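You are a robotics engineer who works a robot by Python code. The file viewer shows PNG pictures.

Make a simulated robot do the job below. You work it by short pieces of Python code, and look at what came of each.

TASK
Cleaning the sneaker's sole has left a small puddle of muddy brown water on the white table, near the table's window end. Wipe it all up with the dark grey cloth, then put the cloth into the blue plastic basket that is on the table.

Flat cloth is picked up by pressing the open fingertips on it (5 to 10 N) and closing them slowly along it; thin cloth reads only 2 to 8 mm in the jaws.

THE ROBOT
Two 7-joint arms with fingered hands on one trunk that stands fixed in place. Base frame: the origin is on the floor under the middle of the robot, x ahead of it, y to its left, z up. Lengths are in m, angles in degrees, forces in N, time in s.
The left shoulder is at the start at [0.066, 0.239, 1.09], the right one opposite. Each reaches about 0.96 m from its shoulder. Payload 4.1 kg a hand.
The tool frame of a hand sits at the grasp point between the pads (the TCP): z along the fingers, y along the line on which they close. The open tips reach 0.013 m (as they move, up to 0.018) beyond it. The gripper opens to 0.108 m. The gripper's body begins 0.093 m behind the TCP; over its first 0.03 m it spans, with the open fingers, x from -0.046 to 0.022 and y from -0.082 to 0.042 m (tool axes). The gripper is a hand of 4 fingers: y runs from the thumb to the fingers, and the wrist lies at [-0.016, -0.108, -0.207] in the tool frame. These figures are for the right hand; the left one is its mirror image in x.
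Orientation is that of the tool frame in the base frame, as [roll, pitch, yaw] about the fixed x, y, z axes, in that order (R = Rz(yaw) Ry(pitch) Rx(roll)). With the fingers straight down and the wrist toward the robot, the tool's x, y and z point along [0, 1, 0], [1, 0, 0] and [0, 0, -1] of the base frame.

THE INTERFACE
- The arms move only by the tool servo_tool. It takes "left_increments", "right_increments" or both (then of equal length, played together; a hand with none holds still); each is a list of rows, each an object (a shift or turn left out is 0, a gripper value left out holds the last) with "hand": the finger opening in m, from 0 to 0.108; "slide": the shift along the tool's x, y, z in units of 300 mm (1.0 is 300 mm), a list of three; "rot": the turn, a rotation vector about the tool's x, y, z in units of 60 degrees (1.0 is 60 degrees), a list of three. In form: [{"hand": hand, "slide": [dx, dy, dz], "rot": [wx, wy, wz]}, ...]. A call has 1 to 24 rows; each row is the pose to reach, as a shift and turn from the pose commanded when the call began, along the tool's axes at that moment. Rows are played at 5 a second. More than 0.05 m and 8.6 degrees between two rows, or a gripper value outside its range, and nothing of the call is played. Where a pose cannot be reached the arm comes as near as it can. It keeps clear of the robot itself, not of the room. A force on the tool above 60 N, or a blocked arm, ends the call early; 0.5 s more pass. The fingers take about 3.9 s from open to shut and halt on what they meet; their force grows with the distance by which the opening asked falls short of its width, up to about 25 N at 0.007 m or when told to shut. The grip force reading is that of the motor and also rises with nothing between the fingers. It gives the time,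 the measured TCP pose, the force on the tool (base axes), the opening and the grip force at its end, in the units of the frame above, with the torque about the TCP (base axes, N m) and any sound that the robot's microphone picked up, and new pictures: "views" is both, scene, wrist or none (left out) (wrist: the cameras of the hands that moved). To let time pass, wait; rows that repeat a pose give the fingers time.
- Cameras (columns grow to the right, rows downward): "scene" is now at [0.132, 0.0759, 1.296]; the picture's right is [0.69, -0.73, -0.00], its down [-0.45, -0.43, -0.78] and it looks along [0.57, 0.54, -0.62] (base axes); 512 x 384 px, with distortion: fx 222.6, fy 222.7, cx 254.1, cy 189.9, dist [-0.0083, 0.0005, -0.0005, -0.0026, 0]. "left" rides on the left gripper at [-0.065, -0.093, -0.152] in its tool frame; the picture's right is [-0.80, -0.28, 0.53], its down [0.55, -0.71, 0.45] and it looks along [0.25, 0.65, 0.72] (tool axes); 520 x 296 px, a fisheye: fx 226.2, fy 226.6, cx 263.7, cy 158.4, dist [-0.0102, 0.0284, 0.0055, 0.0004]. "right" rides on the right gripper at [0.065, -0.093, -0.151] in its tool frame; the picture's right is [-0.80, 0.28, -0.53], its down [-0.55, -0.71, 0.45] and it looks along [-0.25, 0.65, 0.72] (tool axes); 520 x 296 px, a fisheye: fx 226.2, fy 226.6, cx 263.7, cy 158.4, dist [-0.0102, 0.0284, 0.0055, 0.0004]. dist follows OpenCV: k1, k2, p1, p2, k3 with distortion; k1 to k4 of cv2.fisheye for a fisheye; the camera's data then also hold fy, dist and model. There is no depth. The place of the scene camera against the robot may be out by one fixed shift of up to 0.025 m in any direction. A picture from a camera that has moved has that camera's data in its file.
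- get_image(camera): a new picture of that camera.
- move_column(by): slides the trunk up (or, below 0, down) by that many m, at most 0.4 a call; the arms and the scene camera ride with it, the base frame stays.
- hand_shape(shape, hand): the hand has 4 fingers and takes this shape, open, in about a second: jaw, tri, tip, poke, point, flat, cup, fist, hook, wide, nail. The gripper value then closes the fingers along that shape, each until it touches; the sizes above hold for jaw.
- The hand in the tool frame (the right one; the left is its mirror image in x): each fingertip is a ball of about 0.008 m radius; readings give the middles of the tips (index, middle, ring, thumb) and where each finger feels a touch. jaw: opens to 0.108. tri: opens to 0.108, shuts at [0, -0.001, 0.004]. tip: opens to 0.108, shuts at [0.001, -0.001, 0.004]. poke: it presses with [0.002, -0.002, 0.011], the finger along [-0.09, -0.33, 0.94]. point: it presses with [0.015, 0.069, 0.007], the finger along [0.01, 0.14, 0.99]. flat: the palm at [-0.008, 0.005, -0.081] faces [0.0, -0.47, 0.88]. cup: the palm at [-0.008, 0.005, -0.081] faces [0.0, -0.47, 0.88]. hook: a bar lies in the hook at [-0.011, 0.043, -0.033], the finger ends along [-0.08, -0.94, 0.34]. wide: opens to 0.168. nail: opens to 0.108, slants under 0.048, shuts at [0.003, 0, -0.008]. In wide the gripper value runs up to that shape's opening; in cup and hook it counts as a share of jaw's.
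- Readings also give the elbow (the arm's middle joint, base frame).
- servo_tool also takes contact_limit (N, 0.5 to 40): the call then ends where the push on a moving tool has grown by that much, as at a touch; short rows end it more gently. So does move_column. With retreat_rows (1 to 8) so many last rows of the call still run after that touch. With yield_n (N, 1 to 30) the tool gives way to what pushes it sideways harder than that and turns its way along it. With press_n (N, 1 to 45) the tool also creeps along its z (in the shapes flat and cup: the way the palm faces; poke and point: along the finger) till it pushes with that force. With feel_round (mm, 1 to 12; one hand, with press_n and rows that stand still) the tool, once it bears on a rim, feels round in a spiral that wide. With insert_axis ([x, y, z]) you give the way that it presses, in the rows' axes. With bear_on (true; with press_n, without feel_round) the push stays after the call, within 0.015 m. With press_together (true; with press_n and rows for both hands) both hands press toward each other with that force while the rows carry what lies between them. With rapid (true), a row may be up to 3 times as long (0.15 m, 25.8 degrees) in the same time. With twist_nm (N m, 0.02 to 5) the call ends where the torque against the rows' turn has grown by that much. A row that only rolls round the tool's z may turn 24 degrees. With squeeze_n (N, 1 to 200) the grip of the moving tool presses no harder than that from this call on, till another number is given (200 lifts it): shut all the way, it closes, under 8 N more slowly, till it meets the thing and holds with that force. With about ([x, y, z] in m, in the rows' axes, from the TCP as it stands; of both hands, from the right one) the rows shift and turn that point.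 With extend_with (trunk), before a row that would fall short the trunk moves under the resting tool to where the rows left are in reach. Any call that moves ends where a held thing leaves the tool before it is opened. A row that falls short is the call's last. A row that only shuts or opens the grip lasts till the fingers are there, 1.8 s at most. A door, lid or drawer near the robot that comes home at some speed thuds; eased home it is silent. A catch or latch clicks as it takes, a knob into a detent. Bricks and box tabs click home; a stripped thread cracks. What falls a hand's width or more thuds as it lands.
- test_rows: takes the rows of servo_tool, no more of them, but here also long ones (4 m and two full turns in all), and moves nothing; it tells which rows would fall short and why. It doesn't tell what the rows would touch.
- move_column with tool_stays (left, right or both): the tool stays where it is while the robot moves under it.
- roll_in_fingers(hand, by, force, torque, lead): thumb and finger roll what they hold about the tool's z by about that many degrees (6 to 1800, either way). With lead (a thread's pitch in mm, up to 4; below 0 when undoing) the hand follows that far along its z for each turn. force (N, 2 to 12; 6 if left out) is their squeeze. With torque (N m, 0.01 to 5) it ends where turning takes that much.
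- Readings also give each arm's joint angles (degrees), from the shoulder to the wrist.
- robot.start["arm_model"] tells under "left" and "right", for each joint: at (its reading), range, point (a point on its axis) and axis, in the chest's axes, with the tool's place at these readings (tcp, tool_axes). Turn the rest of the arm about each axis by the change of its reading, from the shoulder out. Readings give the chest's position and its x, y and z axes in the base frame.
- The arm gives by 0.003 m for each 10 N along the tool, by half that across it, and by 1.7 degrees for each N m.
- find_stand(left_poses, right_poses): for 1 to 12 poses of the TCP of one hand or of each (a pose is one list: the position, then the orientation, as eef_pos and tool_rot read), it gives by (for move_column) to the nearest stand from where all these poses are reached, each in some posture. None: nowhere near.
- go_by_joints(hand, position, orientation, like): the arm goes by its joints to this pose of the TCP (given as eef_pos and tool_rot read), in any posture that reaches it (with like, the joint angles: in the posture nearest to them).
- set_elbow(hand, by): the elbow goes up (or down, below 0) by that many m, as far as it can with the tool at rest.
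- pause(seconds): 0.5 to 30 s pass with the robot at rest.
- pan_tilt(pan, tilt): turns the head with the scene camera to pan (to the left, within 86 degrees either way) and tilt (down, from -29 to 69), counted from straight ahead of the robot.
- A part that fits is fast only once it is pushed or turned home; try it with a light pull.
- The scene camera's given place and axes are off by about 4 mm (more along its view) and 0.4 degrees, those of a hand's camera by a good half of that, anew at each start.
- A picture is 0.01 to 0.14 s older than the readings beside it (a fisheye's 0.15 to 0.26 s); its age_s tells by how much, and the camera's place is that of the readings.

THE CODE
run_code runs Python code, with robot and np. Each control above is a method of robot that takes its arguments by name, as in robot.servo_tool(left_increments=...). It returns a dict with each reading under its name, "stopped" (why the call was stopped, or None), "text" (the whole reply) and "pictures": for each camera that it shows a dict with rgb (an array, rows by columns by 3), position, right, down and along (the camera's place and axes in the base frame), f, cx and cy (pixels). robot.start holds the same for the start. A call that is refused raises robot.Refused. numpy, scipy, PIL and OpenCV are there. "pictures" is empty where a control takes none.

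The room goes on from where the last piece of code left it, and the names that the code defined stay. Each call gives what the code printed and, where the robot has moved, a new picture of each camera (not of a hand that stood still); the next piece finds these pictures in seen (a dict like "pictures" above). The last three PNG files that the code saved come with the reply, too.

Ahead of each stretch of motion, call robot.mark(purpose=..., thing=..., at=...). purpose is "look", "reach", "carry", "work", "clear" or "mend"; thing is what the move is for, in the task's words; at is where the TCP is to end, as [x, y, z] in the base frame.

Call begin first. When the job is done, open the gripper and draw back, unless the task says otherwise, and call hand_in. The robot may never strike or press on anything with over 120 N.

Request:
begin()

```text
The code runs in /workdir/runs/start0.
time_s: 0.0
left_eef_pos: [0.4074, 0.5376, 1.0659]
left_tool_rot: [-179.9, 0.0, 90.1]
left_force: [0.3, -0.8, -0.6]
left_wrist_torque: [-0.03, -0.03, -0.05]
left_opening: 0.1077
left_grip_force: 0.1
left_shape: jaw
left_fingertips: [[-0.009, 0.0613, 0.0044], [0.0104, 0.0619, 0.0039], [0.0282, 0.0618, 0.0007], [0.0077, -0.0608, 0.0018]]
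left_joint angles: [-11.2, 78.8, 53.1, 129.0, 89.0, -97.4, 27.9]
left_elbow: [0.0531, 0.6224, 1.0394]
right_eef_pos: [0.6623, 0.0451, 1.1006]
right_tool_rot: [-179.9, 0.0, 90.2]
right_force: [0.7, 0.2, -0.6]
right_wrist_torque: [-0.01, 0.02, 0.03]
right_opening: 0.1079
right_grip_force: 0.2
right_shape: jaw
right_fingertips: [[0.009, 0.0605, 0.0039], [-0.0094, 0.0616, 0.0038], [-0.0272, 0.0617, 0.0002], [-0.0072, -0.0605, 0.0022]]
right_joint angles: [106.2, 35.2, -67.2, 76.7, -106.1, 88.3, -116.5]
right_elbow: [0.4453, -0.2866, 1.2532]
trunk travel left (down, up): [-0.596, 0.344]
chest position: [0.0034, 0.0009, 1.0901]
chest axes: [[1.0, 0.0004, -0.0033], [-0.0004, 1.0, -0.0021], [0.0033, 0.0021, 1.0]]
head pan, tilt: [43.2, 38.2]
at 0 s; pictures: scene, right, left
```

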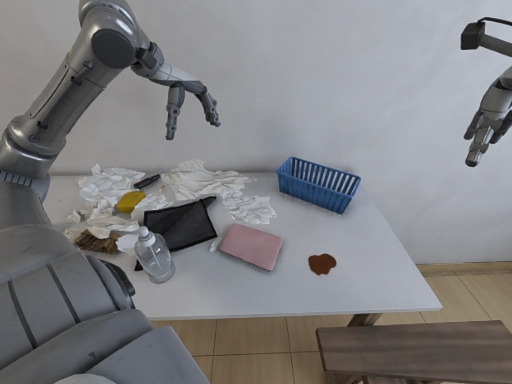

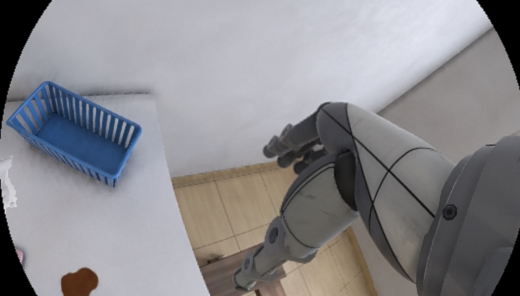

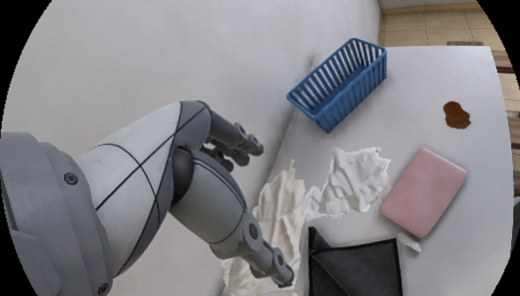

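```python
import cv2, json
from PIL import Image
print(robot.start.keys())
for k,p in robot.start['pictures'].items():
    print(k,{a:(b if a!='rgb' else b.shape) for a,b in p.items()})
    Image.fromarray(p['rgb']).resize((p['rgb'].shape[1]*3,p['rgb'].shape[0]*3),Image.LANCZOS).save(f'{k}0.png')
print(robot.start['arm_model'])
print(robot.start['text'])
```

```text
dict_keys(['stopped', 'text', 'time_s', 'left_eef_pos', 'left_tool_rot', 'left_force', 'left_wrist_torque', 'left_opening', 'left_grip_force', 'left_shape', 'left_fingertips', 'left_joint angles', 'left_elbow', 'right_eef_pos', 'right_tool_rot', 'right_force', 'right_wrist_torque', 'right_opening', 'right_grip_force', 'right_shape', 'right_fingertips', 'right_joint angles', 'right_elbow', 'trunk travel left (down, up)', 'chest position', 'chest axes', 'head pan, tilt', 'pictures', 'arm_model'])
scene {'position': array([0.132 , 0.0759, 1.296 ]), 'right': array([ 6.851e-01, -7.285e-01, -7.000e-04]), 'down': array([-0.4531, -0.4253, -0.7835]), 'along': array([ 0.5705,  0.537 , -0.6214]), 'f': 222.6, 'cx': 254.1, 'cy': 189.9, 'fy': 222.7, 'dist': array([-0.0083,  0.0005, -0.0005, -0.0026,  0.    ]), 'model': 'radial', 'age_s': 0.044, 'rgb': (384, 512, 3)}
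right {'position': array([0.5697, 0.1097, 1.2515]), 'right': array([ 0.2848, -0.797 ,  0.5327]), 'down': array([-0.7048, -0.5507, -0.4471]), 'along': array([ 0.6497, -0.2481, -0.7186]), 'f': 226.2, 'cx': 263.7, 'cy': 158.4, 'fy': 226.6, 'dist': array([-0.0102,  0.0284,  0.0055,  0.0004]), 'model': 'fisheye', 'age_s': 0.171, 'rgb': (296, 520, 3)}
left {'position': array([0.3123, 0.4733, 1.2168]), 'right': array([-0.2833, -0.7986, -0.531 ]), 'down': array([-0.7068,  0.5481, -0.4472]), 'along': array([ 0.6482,  0.2486, -0.7197]), 'f': 226.2, 'cx': 263.7, 'cy': 158.4, 'fy': 226.6, 'dist': array([-0.0102,  0.0284,  0.0055,  0.0004]), 'model': 'fisheye', 'age_s': 0.234, 'rgb': (296, 520, 3)}
{'left': {'at': [-11.16, 78.75, 53.12, 129.0, 89.0, -97.39, 27.91], 'range': [[-66.0, 170.0], [-23.0, 147.0], [-147.0, 147.0], [2.0, 144.0], [-164.0, 164.0], [-115.0, 115.0], [-172.0, 172.0]], 'point': [[0.0664, 0.1633, 0.0009], [0.0622, 0.2368, 0.0014], [0.0517, 0.3492, -0.0198], [0.0499, 0.6175, -0.0484], [0.1275, 0.5961, 0.027], [0.2907, 0.5491, 0.1876], [0.3241, 0.5493, 0.1438]], 'axis': [[0.001, -0.9547, -0.2976], [0.9817, 0.0576, -0.1816], [0.0916, -0.9785, 0.1847], [0.6849, -0.0727, -0.725], [-0.6193, 0.466, -0.6319], [-0.3717, -0.8829, -0.2868], [-0.6061, -0.0031, 0.7954]], 'slides': [False, False, False, False, False, False, False], 'tcp': [0.4001, 0.5337, -0.0189], 'tool_axes': [[-0.0006, 1.0, 0.0035], [1.0, 0.0006, 0.0054], [0.0054, 0.0035, -1.0]]}, 'right': {'at': [106.15, 35.25, -67.23, 76.7, -106.08, 88.3, -116.49], 'range': [[-66.0, 170.0], [-23.0, 147.0], [-147.0, 147.0], [2.0, 144.0], [-164.0, 164.0], [-115.0, 115.0], [-172.0, 172.0]], 'point': [[0.0664, -0.168, 0.0002], [0.0872, -0.2334, 0.0266], [0.192, -0.2585, 0.0665], [0.4417, -0.2865, 0.165], [0.5077, -0.2058, 0.2007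], [0.5447, 0.024, 0.2215], [0.5781, 0.0242, 0.1778]], 'axis': [[-0.001, -0.956, 0.2935], [0.2812, -0.2819, -0.9173], [0.9121, -0.2187, 0.3468], [-0.3748, -0.1016, 0.9215], [0.3717, 0.8941, 0.2498], [-0.7123, 0.4472, -0.541], [0.6062, 0.0033, -0.7953]], 'slides': [False, False, False, False, False, False, False], 'tcp': [0.6541, 0.041, 0.0152], 'tool_axes': [[-0.0009, 1.0, 0.0034], [1.0, 0.0009, 0.0054], [0.0054, 0.0034, -1.0]]}}
time_s: 0.0
left_eef_pos: [0.4074, 0.5376, 1.0659]
left_tool_rot: [-179.9, 0.0, 90.1]
left_force: [0.3, -0.8, -0.6]
left_wrist_torque: [-0.03, -0.03, -0.05]
left_opening: 0.1077
left_grip_force: 0.1
left_shape: jaw
left_fingertips: [[-0.009, 0.0613, 0.0044], [0.0104, 0.0619, 0.0039], [0.0282, 0.0618, 0.0007], [0.0077, -0.0608, 0.0018]]
left_joint angles: [-11.2, 78.8, 53.1, 129.0, 89.0, -97.4, 27.9]
left_elbow: [0.0531, 0.6224, 1.0394]
right_eef_pos: [0.6623, 0.0451, 1.1006]
right_tool_rot: [-179.9, 0.0, 90.2]
right_force: [0.7, 0.2, -0.6]
right_wrist_torque: [-0.01, 0.02, 0.03]
right_opening: 0.1079
right_grip_force: 0.2
right_shape: jaw
right_fingertips: [[0.009, 0.0605, 0.0039], [-0.0094, 0.0616, 0.0038], [-0.0272, 0.0617, 0.0002], [-0.0072, -0.0605, 0.0022]]
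right_joint angles: [106.2, 35.2, -67.2, 76.7, -106.1, 88.3, -116.5]
right_elbow: [0.4453, -0.2866, 1.2532]
trunk travel left (down, up): [-0.596, 0.344]
chest position: [0.0034, 0.0009, 1.0901]
chest axes: [[1.0, 0.0004, -0.0033], [-0.0004, 1.0, -0.0021], [0.0033, 0.0021, 1.0]]
head pan, tilt: [43.2, 38.2]
at 0 s; pictures: scene0.png, right0.png, left0.png
```

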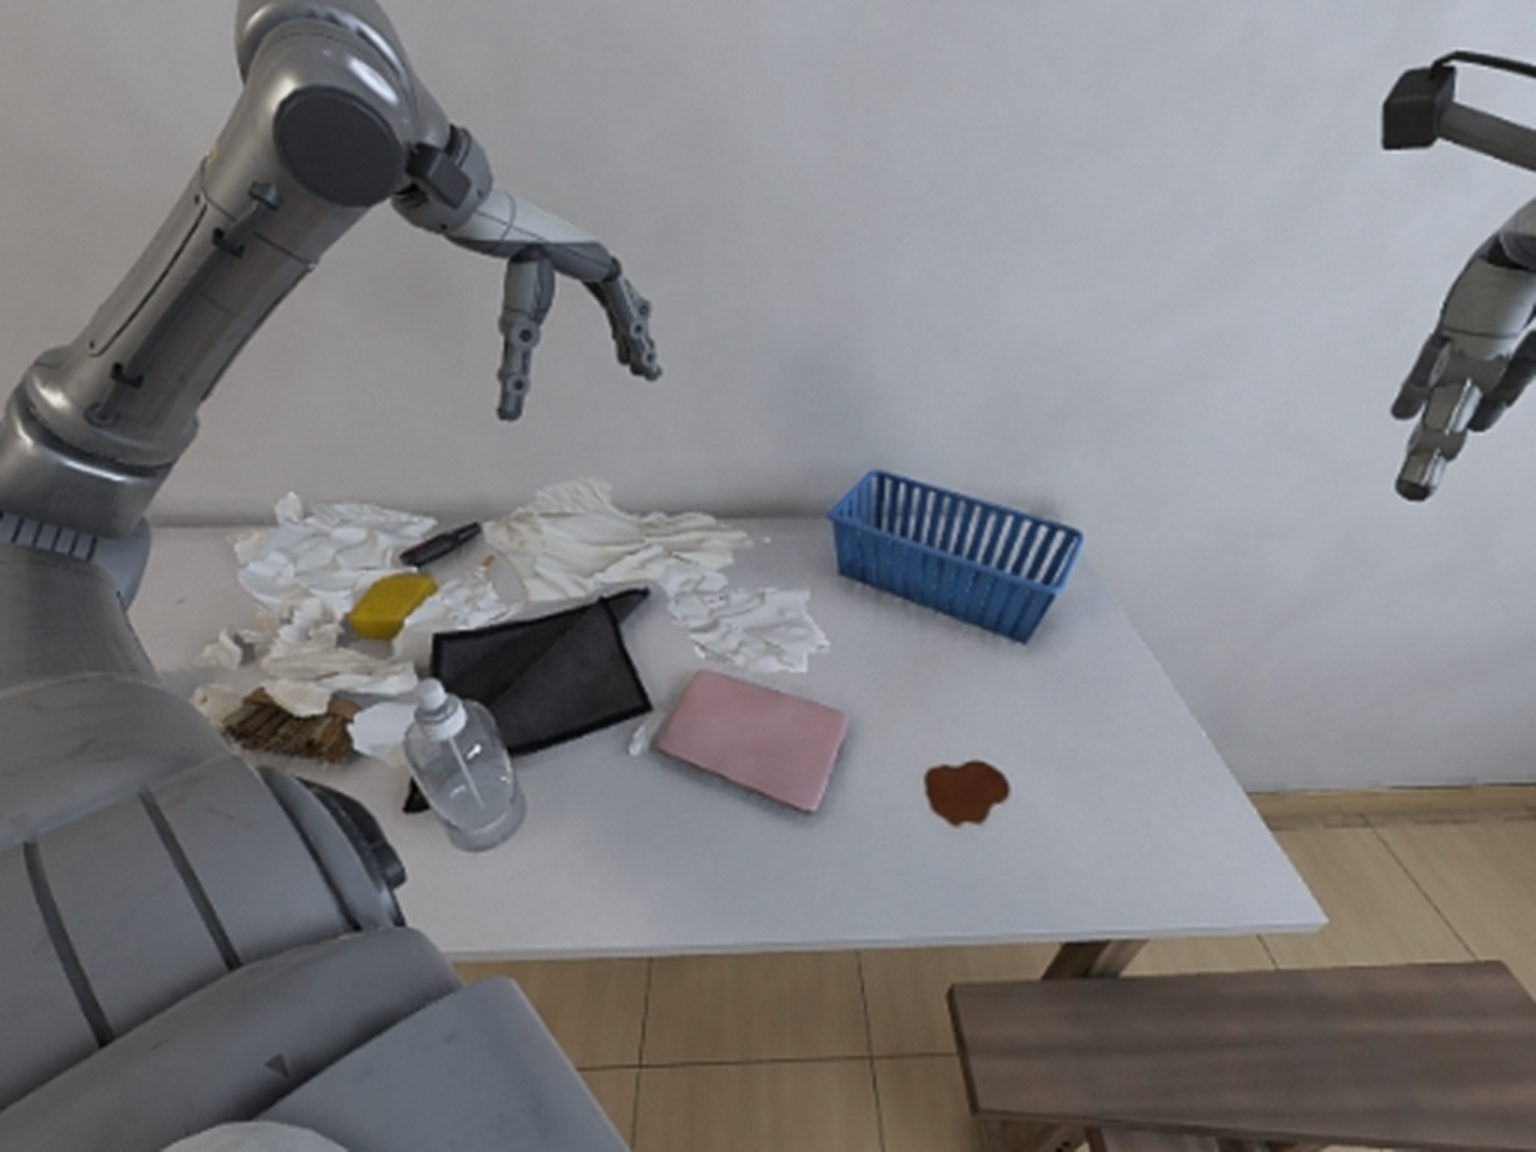

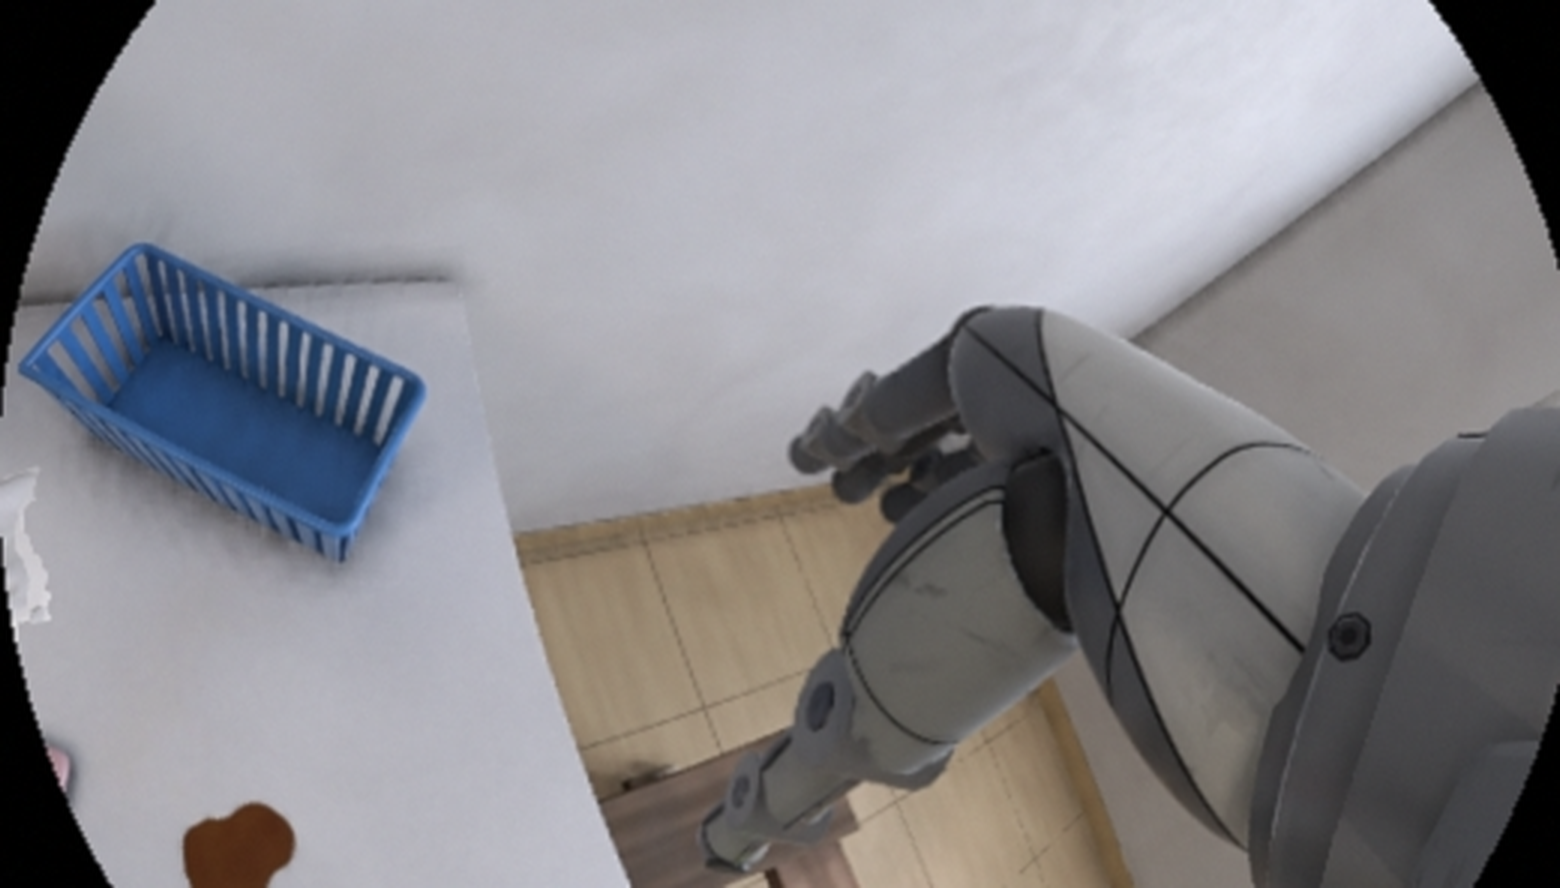

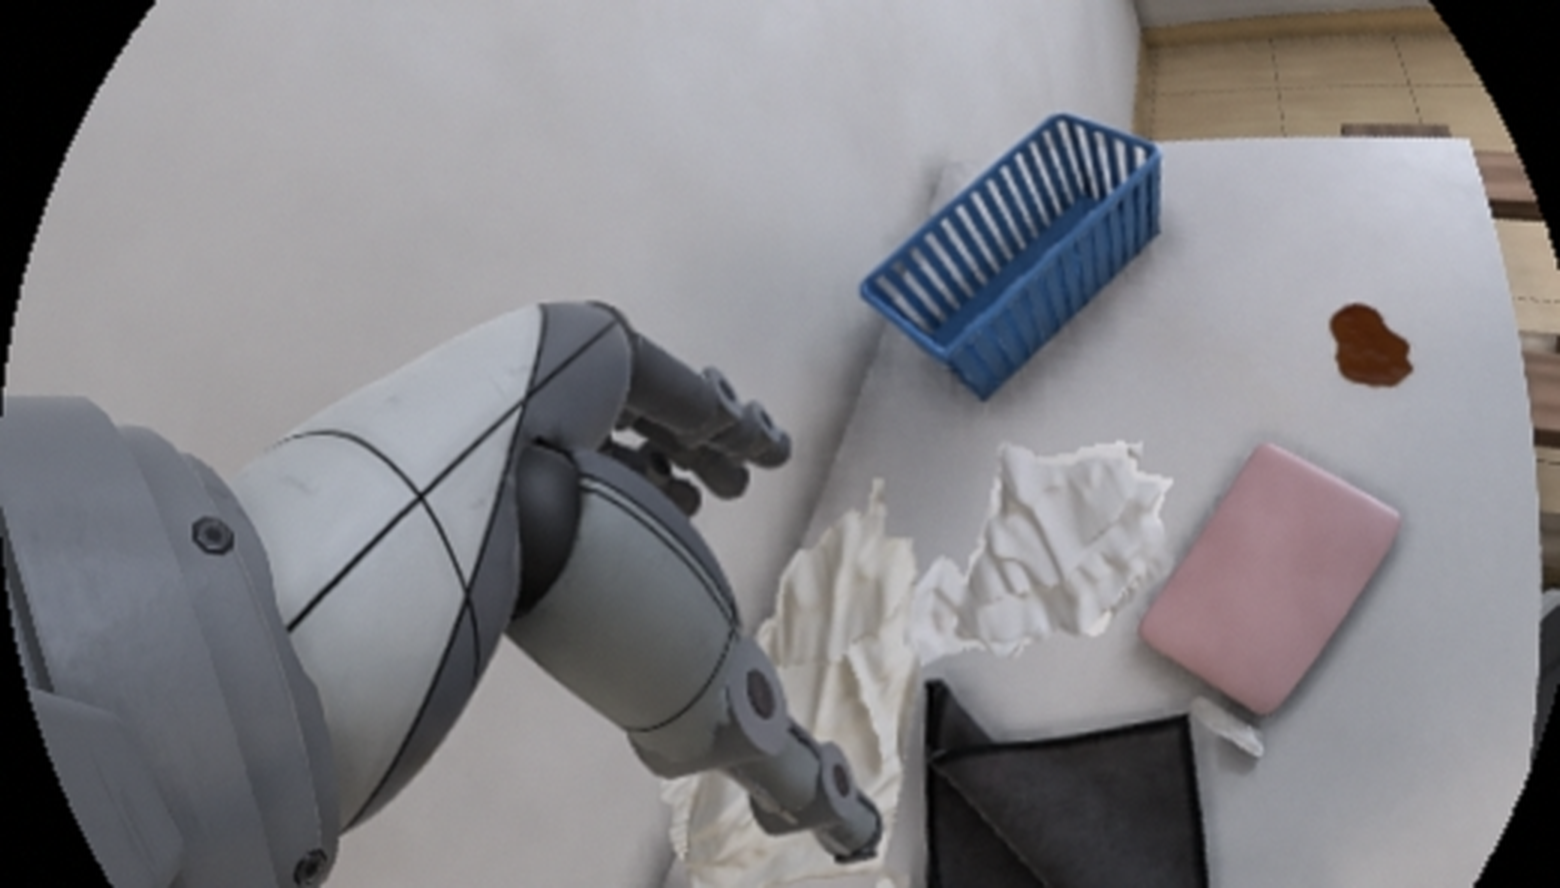

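```python
from scipy.spatial.transform import Rotation as Rot
def K(p): return np.array([[p['f'],0,p['cx']],[0,p.get('fy',p['f']),p['cy']],[0,0,1.]])
def ray(p,uv):
    pt=np.array(uv,float).reshape(1,1,2)
    if p['model']=='fisheye': n=cv2.fisheye.undistortPoints(pt,K(p),np.array(p['dist']).reshape(4,1))
    else: n=cv2.undistortPoints(pt,K(p),np.array(p['dist']))
    x,y=n.ravel()
    d=x*np.array(p['right'])+y*np.array(p['down'])+np.array(p['along'])
    return np.array(p['position']),d/np.linalg.norm(d)
def proj(p,P):
    P=np.atleast_2d(P).astype(float)-np.array(p['position'])
    C=np.stack([P@np.array(p['right']),P@np.array(p['down']),P@np.array(p['along'])],1)
    if p['model']=='fisheye':
        r=np.hypot(C[:,0],C[:,1]); th=np.arctan2(r,C[:,2]); k=p['dist']
        td=th*(1+k[0]*th**2+k[1]*th**4+k[2]*th**6+k[3]*th**8)
        s=td/np.maximum(r,1e-9)
        return np.stack([p['f']*C[:,0]*s+p['cx'],p['fy']*C[:,1]*s+p['cy']],1)
    uv,_=cv2.projectPoints(C.reshape(-1,1,3),np.zeros(3),np.zeros(3),K(p),np.array(p['dist']))
    return uv.reshape(-1,2)
def tri(obs):
    A=np.zeros((3,3));b=np.zeros(3);rs=[]
    for p,uv in obs:
        o,d=ray(p,uv);M=np.eye(3)-np.outer(d,d);A+=M;b+=M@o;rs.append((o,d))
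    X=np.linalg.solve(A,b)
    return X,[float(np.linalg.norm(np.cross(X-o,d))) for o,d in rs]
def onz(p,uv,z):
    o,d=ray(p,uv);return o+d*(z-o[2])/d[2]
P0=robot.start['pictures'];S,L,Rr=P0['scene'],P0['left'],P0['right']
def q(u,v): return ((u+.5)/3-.5,(v+.5)/3-.5)
np.set_printoptions(precision=4,suppress=True)
F={'tablecorner':[(S,q(1326,921)),(L,q(1469,140))],
'puddle':[(S,q(966,792)),(L,q(1370,347))],
'pinkA':[(S,q(700,671)),(L,q(1140,635))],
'pinkB':[(S,q(848,714)),(L,q(1267,443))],
'pinkC':[(S,q(815,811)),(L,q(1400,515))],
'pinkD':[(S,q(656,745)),(L,q(1265,715))],
'clothcorner':[(S,q(652,709)),(L,q(1189,714))],
'clothtip':[(S,q(649,590)),(L,q(932,680))],
'bask1':[(S,q(873,471)),(L,q(862,290)),(Rr,q(140,244))],
'bask2':[(S,q(1083,531)),(L,q(1060,114)),(Rr,q(424,382))],
'bask3':[(S,q(1056,592)),(L,q(1160,150)),(Rr,q(347,533))],
'bask4':[(S,q(829,514)),(L,q(945,358)),(Rr,q(22,366))],
'baskfoot3':[(S,q(1026,642)),(L,q(1158,235)),(Rr,q(342,561))],
'baskfoot4':[(S,q(839,572)),(L,q(985,401))],
}
for k,o in F.items(): print(k,*tri(o))
```

```text
tablecorner [ 0.59   -0.0807  0.7721] [0.003230419915137914, 0.0032304199151381254]
puddle [0.4996 0.1788 0.7751] [0.003199426444110388, 0.003199426444110213]
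pinkA [0.4275 0.447  0.791 ] [0.0034186845474172465, 0.003418684547417363]
pinkB [0.485  0.3018 0.7916] [0.004128790130629029, 0.004128790130629097]
pinkC [0.3901 0.2613 0.785 ] [0.00219202523881591, 0.0021920252388159494]
pinkD [0.3403 0.4084 0.7909] [0.0011433786447938162, 0.0011433786447938839]
clothcorner [0.3665 0.4465 0.7872] [0.001013445612416645, 0.0010134456124165799]
clothtip [0.4715 0.5798 0.7965] [0.0018685684480257907, 0.0018685684480258013]
bask1 [0.7537 0.476  0.8703] [0.0066547642692840695, 0.004054083509862192, 0.003990324744050303]
bask2 [0.8014 0.2339 0.8726] [0.008279327828088249, 0.005500298950143827, 0.0032783901693419215]
bask3 [0.6909 0.2116 0.8689] [0.0055013640191051765, 0.003803198536374231, 0.0031891948179724014]
bask4 [0.6391 0.455  0.8711] [0.006882334399788935, 0.004746993535872384, 0.003869814832260653]
baskfoot3 [0.6997 0.2264 0.7811] [0.007943461751187476, 0.0058299887981349535, 0.003851123511476254]
baskfoot4 [0.6559 0.4466 0.7855] [0.004716884270829167, 0.004716884270829089]
at 0 s; pictures: none, as the robot has not moved
```

```python
def TR(rpy): return Rot.from_euler('xyz',rpy,degrees=True).as_matrix()
st=robot.start
def tips(r,h): return np.array(r[h+'_eef_pos'])+np.array(r[h+'_fingertips'])@TR(r[h+'_tool_rot']).T
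for h in ['left','right']:
    print(h,(proj(S,tips(st,h))+.5)*3-.5, (proj(P0[h],tips(st,h))+.5)*3-.5)
for k,o in F.items():
    if len(o)==3: print(k,*tri(o[1:]))
def crop(p,box,s,name,marks=None):
    im=Image.fromarray(p['rgb']).crop(box); im=im.resize((im.width*s,im.height*s),Image.BICUBIC)
    a=np.array(im)
    if marks is not None:
        for u,v in marks: cv2.circle(a,(int((u-box[0]+.5)*s),int((v-box[1]+.5)*s)),3,(255,0,0),-1)
    Image.fromarray(a).save(name)
crop(S,(110,160,300,300),8,'a.png')
crop(S,(140,80,240,150),8,'b.png',proj(S,tips(st,'left')))
crop(S,(440,90,512,180),8,'c.png',proj(S,tips(st,'right')))
```

```text
left [[649.268  385.1102]
 [635.7282 378.3218]
 [622.7374 369.5463]
 [512.0278 422.0878]] [[774.0705 444.2416]
 [728.0287 474.2336]
 [683.3292 498.4935]
 [849.3531 820.3722]]
right [[1379.318   420.1613]
 [1412.8167  427.9339]
 [1449.7411  431.3603]
 [1385.2411  495.7095]] [[807.8643 451.6379]
 [851.7931 479.5922]
 [897.8132 503.0227]
 [730.3223 829.5967]]
bask1 [0.7545 0.4778 0.8643] [0.0009440491477045223, 0.000944049147704451]
bask2 [0.8008 0.2365 0.8676] [0.0001368747470413899, 0.00013687474704151073]
bask3 [0.6899 0.2134 0.8655] [0.0016216886108098862, 0.0016216886108097247]
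bask4 [0.6389 0.457  0.8644] [0.0007807797886911211, 0.0007807797886912305]
baskfoot3 [0.699  0.2283 0.7743] [0.0016982179951935484, 0.0016982179951934582]
at 0 s; pictures: a.png, b.png, c.png
```

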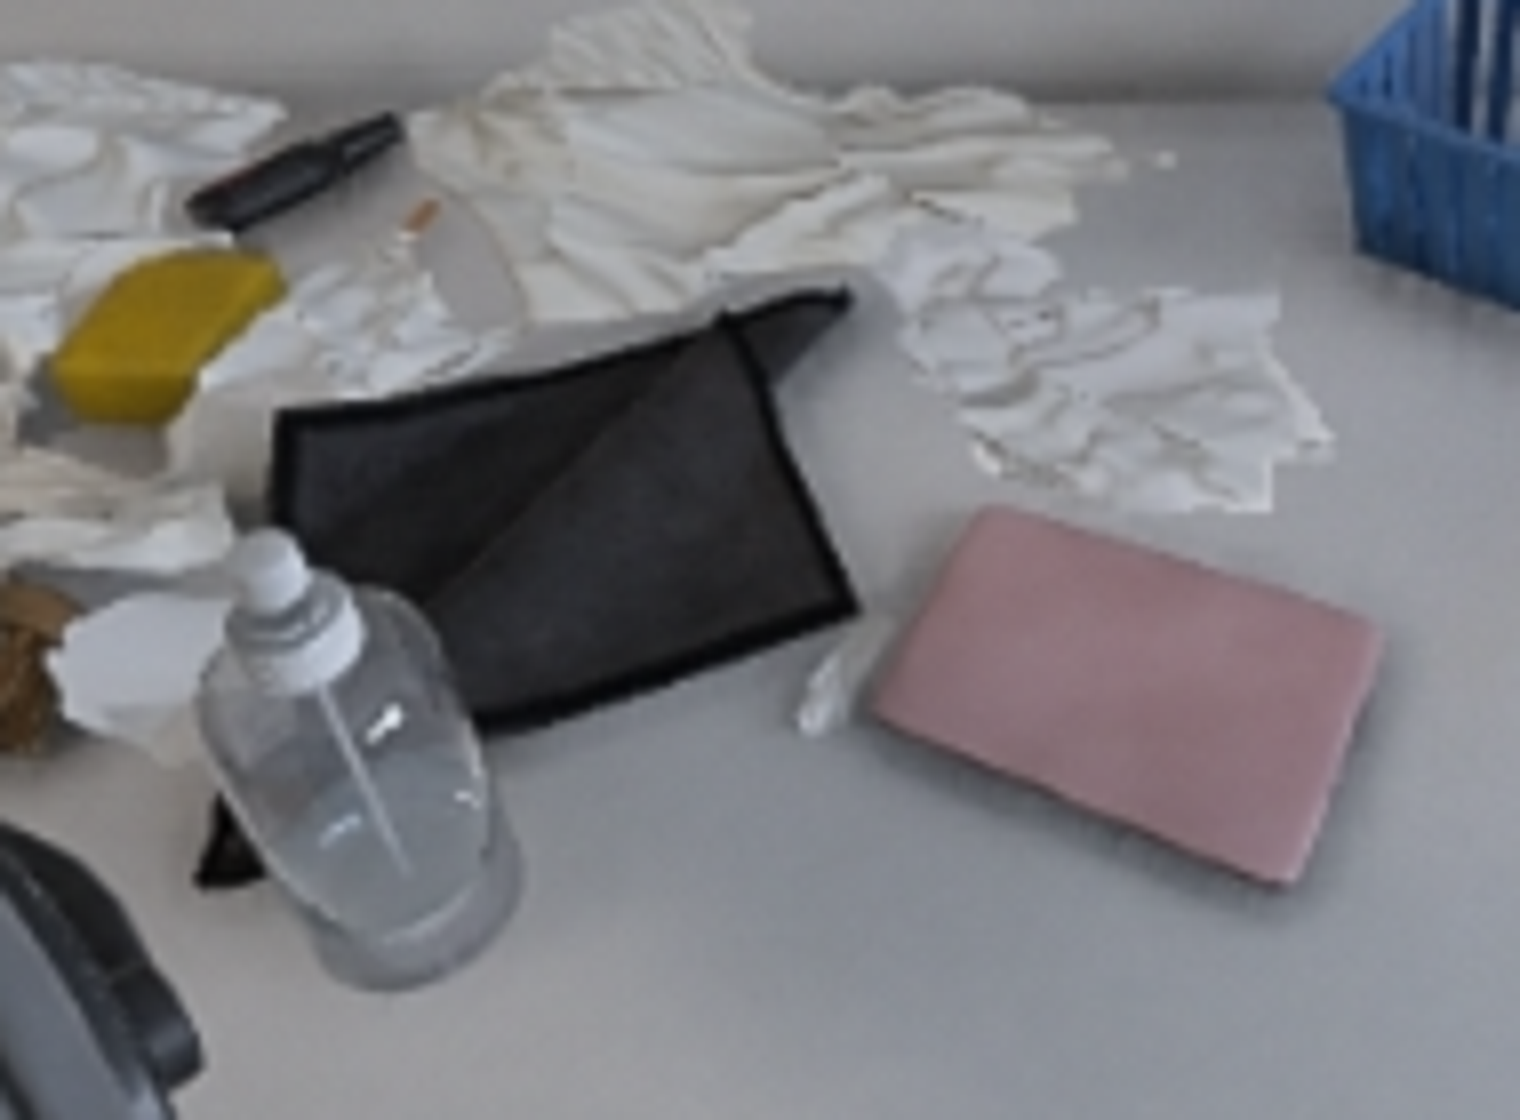

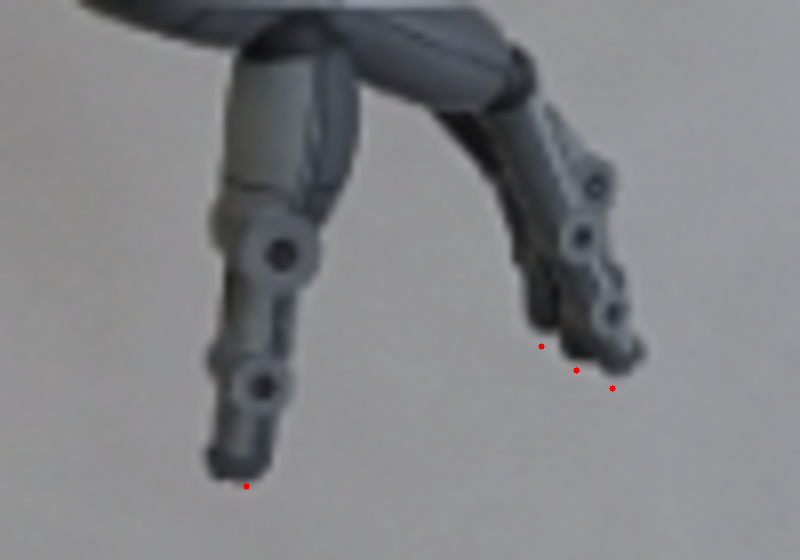

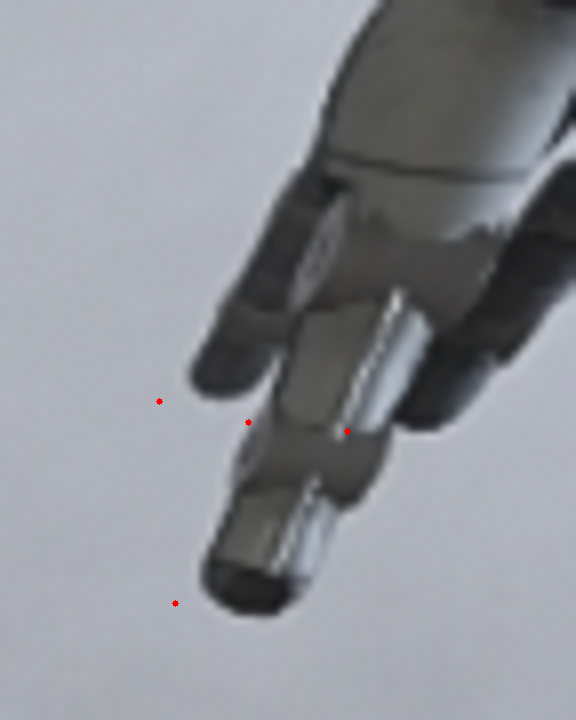

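```python
from scipy.optimize import least_squares
def c8(box,u,v,s=8): return (box[0]+u/s-.5, box[1]+v/s-.5)
tl=tips(st,'left');trr=tips(st,'right')
known=[(tl[0],c8((140,80),620,352)),(tl[3],c8((140,80),238,455)),(trr[0],c8((440,90),222,368)),(trr[3],c8((440,90),250,572)),(trr[2],c8((440,90),425,402))]
def adj(p,x):
    p=dict(p);p['position']=np.array(p['position'])+x[:3];R=Rot.from_rotvec(x[3:6]).as_matrix()
    for k in ['right','down','along']: p[k]=R@np.array(p[k])
    return p
def res(x):
    s=adj(S,x);r=[]
    for P,uv in known: r+=list((proj(s,P)[0]-uv)/1.0)
    for k,o in F.items():
        o2=[(s if p is S else p,uv) for p,uv in o];X,_=tri(o2)
        for p,uv in o2: r+=list((proj(p,X)[0]-uv)/0.8)
    r+=list(x[3:]/0.006)+list(x[:3]/0.02)
    return np.array(r)
sol=least_squares(res,np.zeros(6));print(sol.x,np.std(sol.fun));print(sol.fun.round(1))
XS=sol.x;S2=adj(S,XS)
for k,o in F.items(): print(k,*tri([(S2 if p is S else p,uv) for p,uv in o]))
def top(p,z,x0,x1,y0,y1,res=0.0008,name=None,grid=0.05):
    xs=np.arange(x1,x0,-res);ys=np.arange(y1,y0,-res)
    X,Y=np.meshgrid(xs,ys,indexing='ij');P=np.stack([X.ravel(),Y.ravel(),np.full(X.size,z)],1)
    uv=proj(p,P).astype(np.float32)
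    uv[((P-p['position'])@p['along'])<0.02]=-10
    im=cv2.remap(p['rgb'],uv[:,0].reshape(X.shape),uv[:,1].reshape(X.shape),cv2.INTER_CUBIC)
    if grid:
        o=im.copy()
        for x in np.arange(np.ceil(x0/grid)*grid,x1,grid):
            r=int((x1-x)/res);cv2.line(o,(0,r),(im.shape[1],r),(0,255,255),1);cv2.putText(im,f'{x:.2f}',(2,r-2),0,.45,(255,0,0),1);cv2.putText(o,f'{x:.2f}',(2,r-2),0,.45,(255,0,0),1)
        for y in np.arange(np.ceil(y0/grid)*grid,y1,grid):
            c=int((y1-y)/res);cv2.line(o,(c,0),(c,im.shape[0]),(0,255,255),1);cv2.putText(im,f'{y:.2f}',(c+2,12),0,.45,(255,0,0),1);cv2.putText(o,f'{y:.2f}',(c+2,12),0,.45,(255,0,0),1)
        im=cv2.addWeighted(im,.75,o,.25,0)
    if name: Image.fromarray(im).save(name)
    return im
_=top(S2,0.772,0.05,0.95,-0.15,0.95,name='a.png')
_=top(L,0.772,0.05,0.95,-0.15,0.95,name='b.png')
_=top(Rr,0.772,0.05,0.95,-0.15,0.95,name='c.png')
```

```text
[ 0.0039  0.0074 -0.0106 -0.0053  0.0041  0.0023] 0.39507783241395705
[-0.4  0.2  0.4 -0.5  0.3 -0.   0.2 -0.1 -0.5 -0.5  0.2 -0.2  0.1  0.2
  0.1 -0.1  0.   0.1 -0.4  0.2 -0.1 -0.7 -0.3  0.2 -0.1 -0.5  0.1 -0.
  0.   0.1  0.1 -0.   0.   0.1  0.2 -0.1  0.   0.3  0.2 -0.1  0.   0.3
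  0.4  0.   0.3  0.5 -0.4 -0.6 -0.4 -0.   0.  -0.2  0.4  0.1  0.3 -0.4
  0.9  0.7  0.  -0.9 -0.   0.4  0.3 -0.2 -0.3 -0.9 -0.5  0.5  0.7 -0.5
  0.  -1.4  0.  -0.   0.   0.  -0.9  0.7  0.4  0.2  0.4 -0.5]
tablecorner [ 0.5833 -0.0717  0.7761] [0.0005191931693178918, 0.0005191931693179305]
puddle [0.4959 0.1812 0.7755] [0.00019348259193406391, 0.0001934825919339601]
pinkA [0.4272 0.4475 0.7835] [0.0011160019542106765, 0.0011160019542103819]
pinkB [0.4828 0.3023 0.7889] [0.0008562868045658217, 0.0008562868045657746]
pinkC [0.3881 0.2619 0.7839] [0.00011865718432634, 0.00011865718432648304]
pinkD [0.3395 0.4081 0.7855] [0.00014868934063548772, 0.00014868934063555172]
clothcorner [0.366  0.4467 0.7802] [0.0004727156998536562, 0.00047271569985362857]
clothtip [0.4742 0.584  0.7829] [0.0006025086712313945, 0.0006025086712314566]
bask1 [0.7541 0.4784 0.8643] [0.0011934442468622011, 0.0011144873279972344, 0.001176631889568887]
bask2 [0.8013 0.2359 0.8675] [0.0010212832283553516, 0.0004097070718203736, 0.0007145063246656977]
bask3 [0.69   0.2134 0.8644] [0.001047641122771474, 0.0021445711549797066, 0.001245526066444646]
bask4 [0.6388 0.4569 0.8655] [0.001031990684424237, 0.0005379977736060157, 0.0013236478554893116]
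baskfoot3 [0.699  0.228  0.7764] [0.001987263459198194, 0.0018819285365215218, 0.002277896083153746]
baskfoot4 [0.6551 0.4475 0.779 ] [6.788994127148046e-05, 6.788994127152782e-05]
at 0 s; pictures: a.png, b.png, c.png
```

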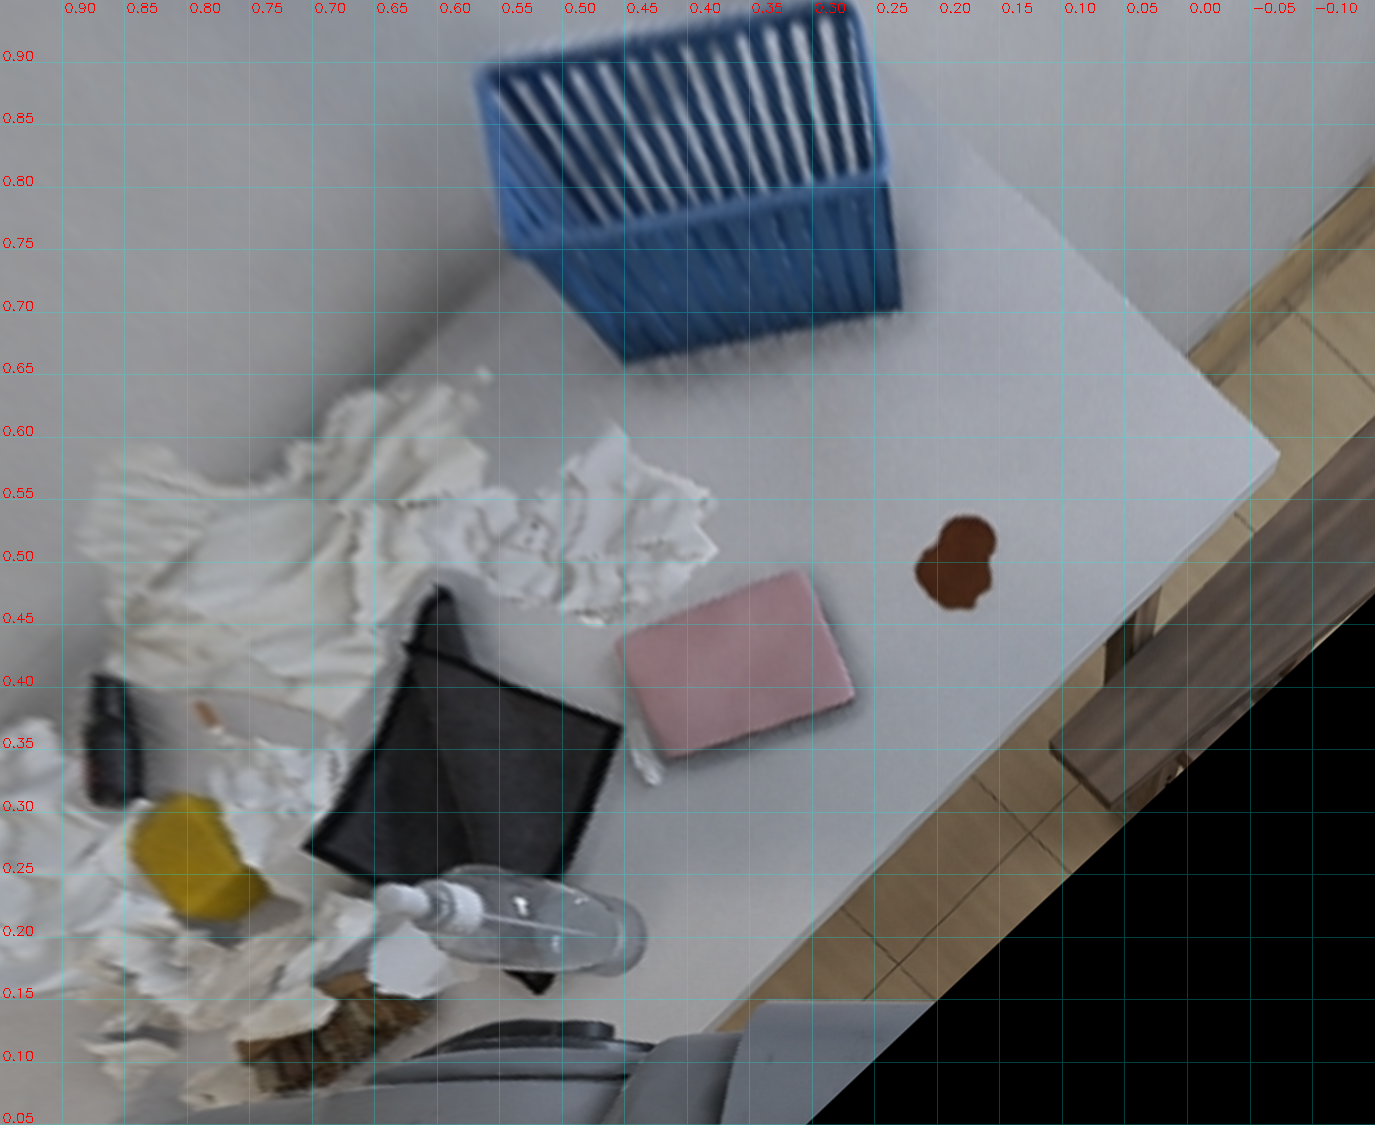

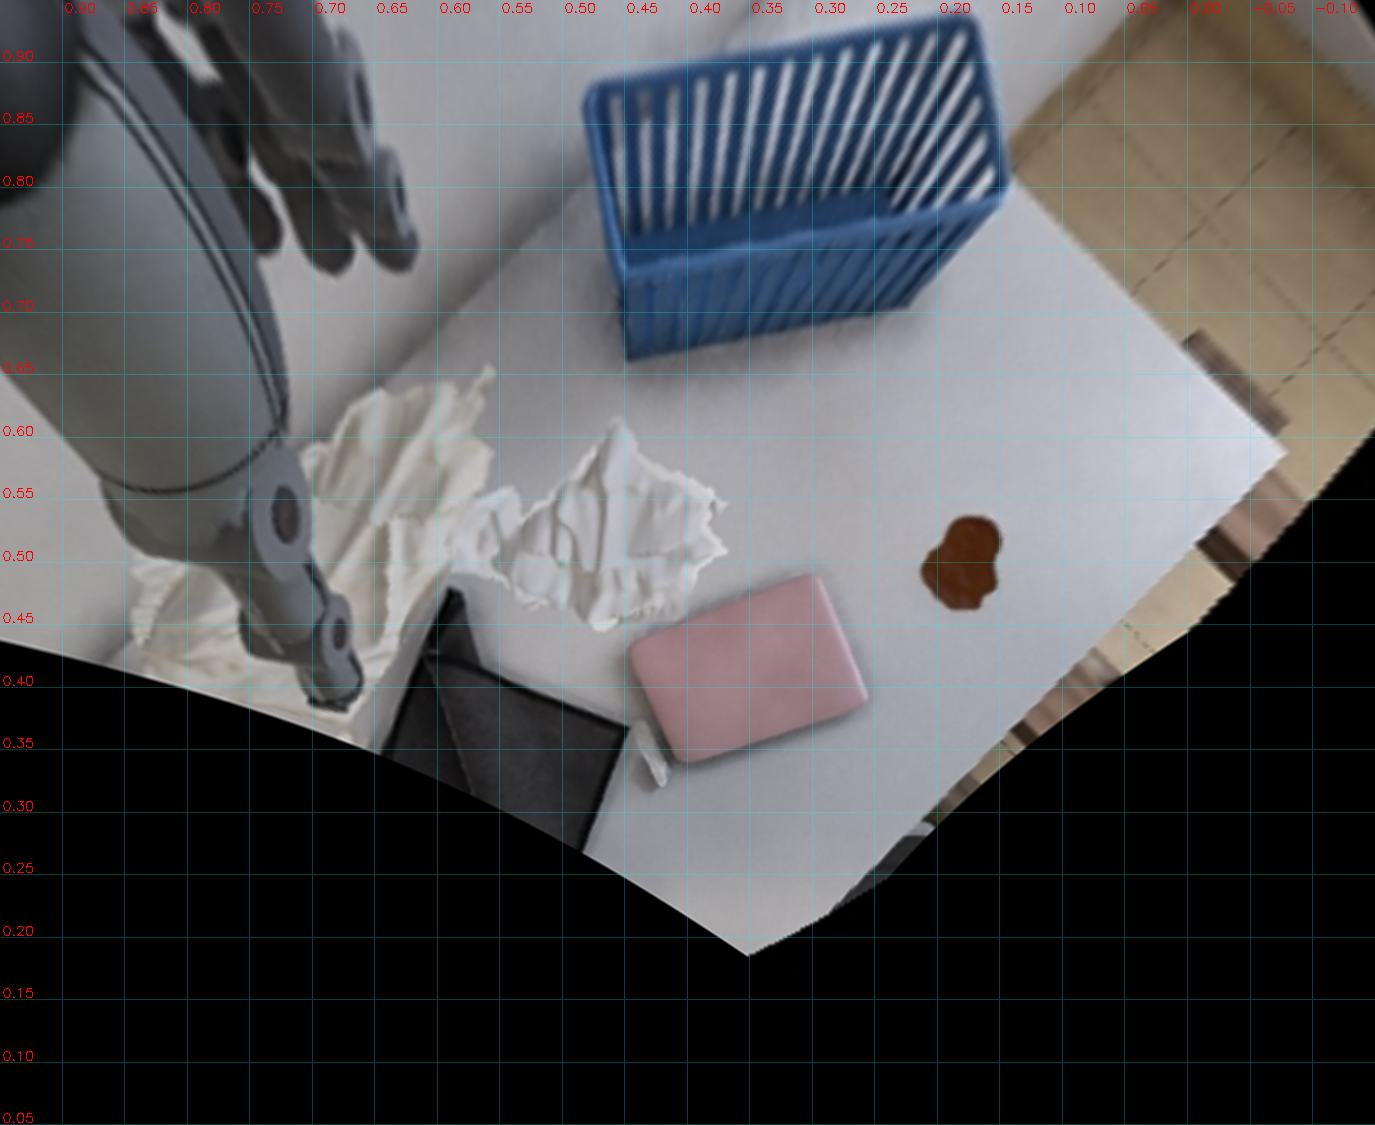

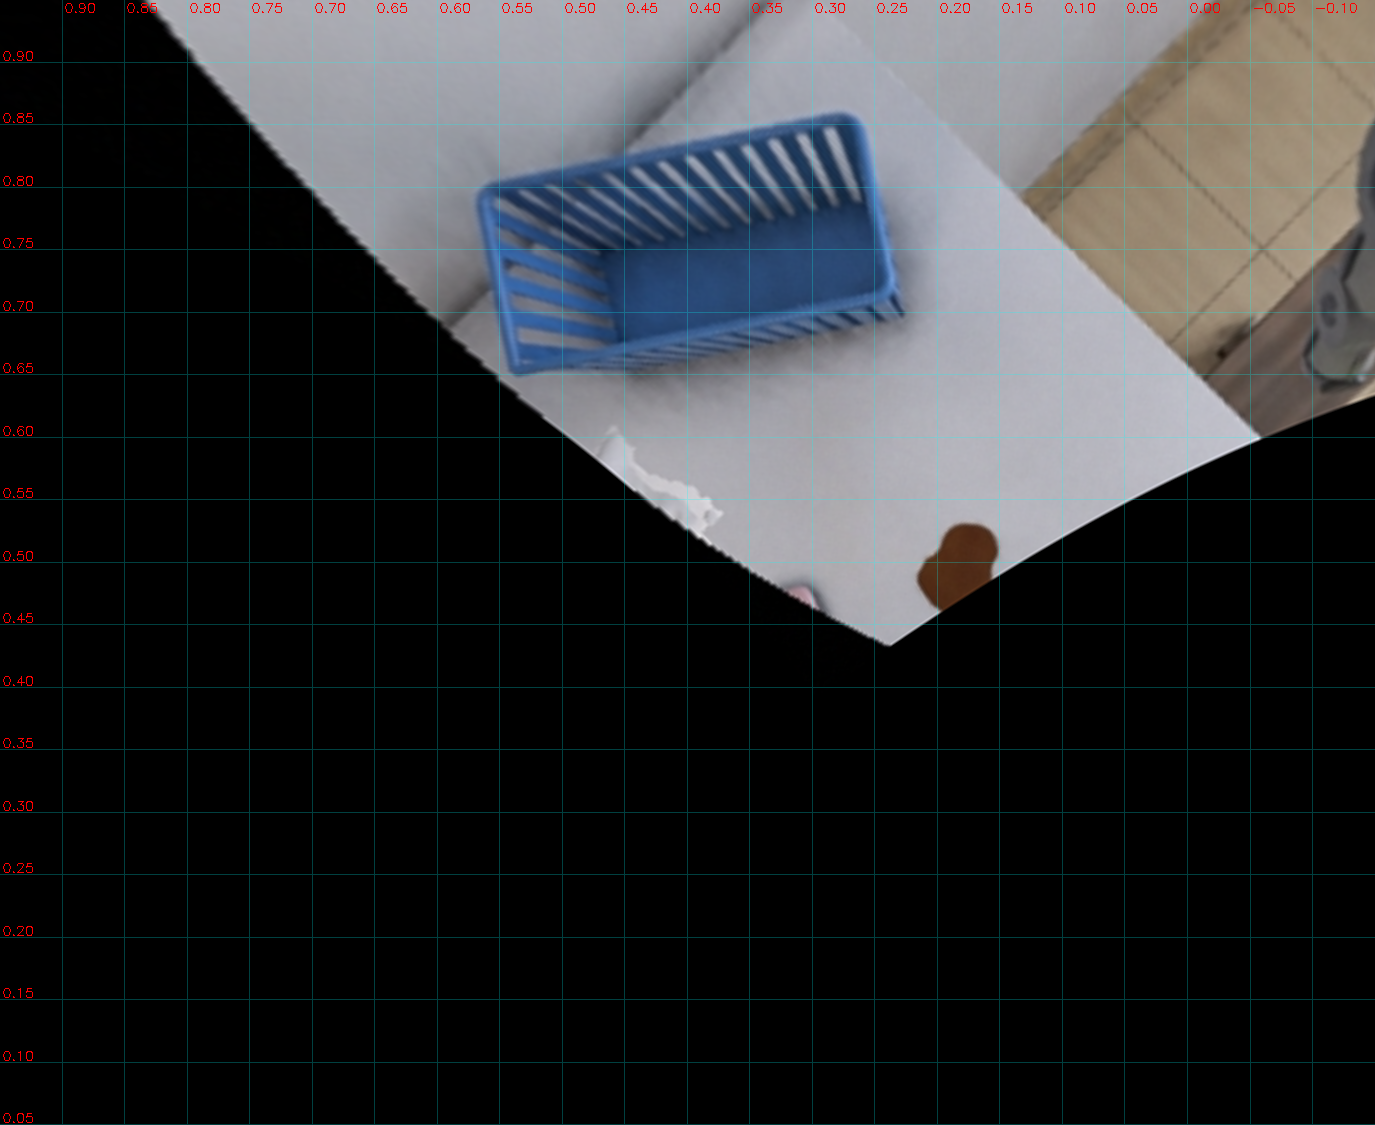

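```python
ZT=0.776
last=st
def pose(r=None,h='left'):
    r=r or last
    return np.array(r[h+'_eef_pos']),TR(r[h+'_tool_rot'])
def Ry(yaw): return TR([180,0,yaw])
def rows_for(ps,base=None):
    p0,R0=base or pose();out=[]
    for it in ps:
        p,R=it[0],it[1]
        d={'slide':[float(v) for v in R0.T@(np.array(p)-p0)/0.3],'rot':[float(v) for v in Rot.from_matrix(R0.T@R).as_rotvec(degrees=True)/60]}
        if len(it)>2 and it[2] is not None: d['hand']=float(it[2])
        out.append(d)
    return out
for yaw in [25,35,45,60]:
    ps=[([0.315,0.565,0.9],Ry(yaw)),([0.315,0.565,0.79],Ry(yaw)),([0.33,0.56,1.0],Ry(yaw)),([0.5,0.18,1.0],Ry(yaw)),([0.45,0.18,0.79],Ry(yaw)),([0.58,0.15,0.79],Ry(yaw)),([0.55,0.18,1.05],Ry(yaw)),([0.72,0.346,1.05],Ry(100)),([0.72,0.346,0.88],Ry(100))]
    print(yaw,robot.test_rows(left_increments=rows_for(ps))['text'])
# bottle
for n,uv in {'base front':c8((110,160),420,990),'base L':c8((110,160),315,935),'base R':c8((110,160),525,870),'top':c8((110,160),268,555)}.items():
    print(n,[onz(S2,uv,z) for z in (ZT,0.9,0.93)])
```

```text
25 every row is in reach
left fingertips at the last pose, as now bent (base frame): [[0.78, 0.347, 0.877], [0.778, 0.366, 0.877], [0.775, 0.384, 0.881], [0.657, 0.342, 0.879]]
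35 left hand would fall short: row 5, 6, 7, 9 (row 5: joint 1, 2 at its end (1 is at the shoulder); short by 0.021 m and 0.0 degrees; another posture of the arm reaches the last pose; with extend_with the robot looks for a place from which the rows are in reach)
left fingertips at the last pose, as now bent (base frame): [[0.78, 0.347, 0.877], [0.778, 0.366, 0.877], [0.775, 0.384, 0.881], [0.657, 0.342, 0.879]]
45 left hand would fall short: row 5, 6, 7, 9 (row 5: joint 1, 2 at its end (1 is at the shoulder); short by 0.021 m and 0.0 degrees; another posture of the arm reaches the last pose; with extend_with the robot looks for a place from which the rows are in reach)
left fingertips at the last pose, as now bent (base frame): [[0.78, 0.347, 0.877], [0.778, 0.366, 0.877], [0.775, 0.384, 0.881], [0.657, 0.342, 0.879]]
60 left hand would fall short: row 5, 6, 7, 9 (row 5: joint 1, 2 at its end (1 is at the shoulder); short by 0.029 m and 0.0 degrees; another posture of the arm reaches the last pose; with extend_with the robot looks for a place from which the rows are in reach)
left fingertips at the last pose, as now bent (base frame): [[0.78, 0.347, 0.877], [0.778, 0.366, 0.877], [0.775, 0.384, 0.881], [0.657, 0.342, 0.879]]
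base front [array([0.1849, 0.4329, 0.776 ]), array([0.173 , 0.3478, 0.9   ]), array([0.1701, 0.3272, 0.93  ])]
base L [array([0.1717, 0.4728, 0.776 ]), array([0.163 , 0.3779, 0.9   ]), array([0.1609, 0.355 , 0.93  ])]
base R [array([0.2281, 0.4456, 0.776 ]), array([0.2056, 0.3574, 0.9   ]), array([0.2002, 0.3361, 0.93  ])]
top [array([0.2325, 0.6319, 0.776 ]), array([0.209 , 0.4983, 0.9   ]), array([0.2033, 0.466 , 0.93  ])]
at 0 s; pictures: scene
```

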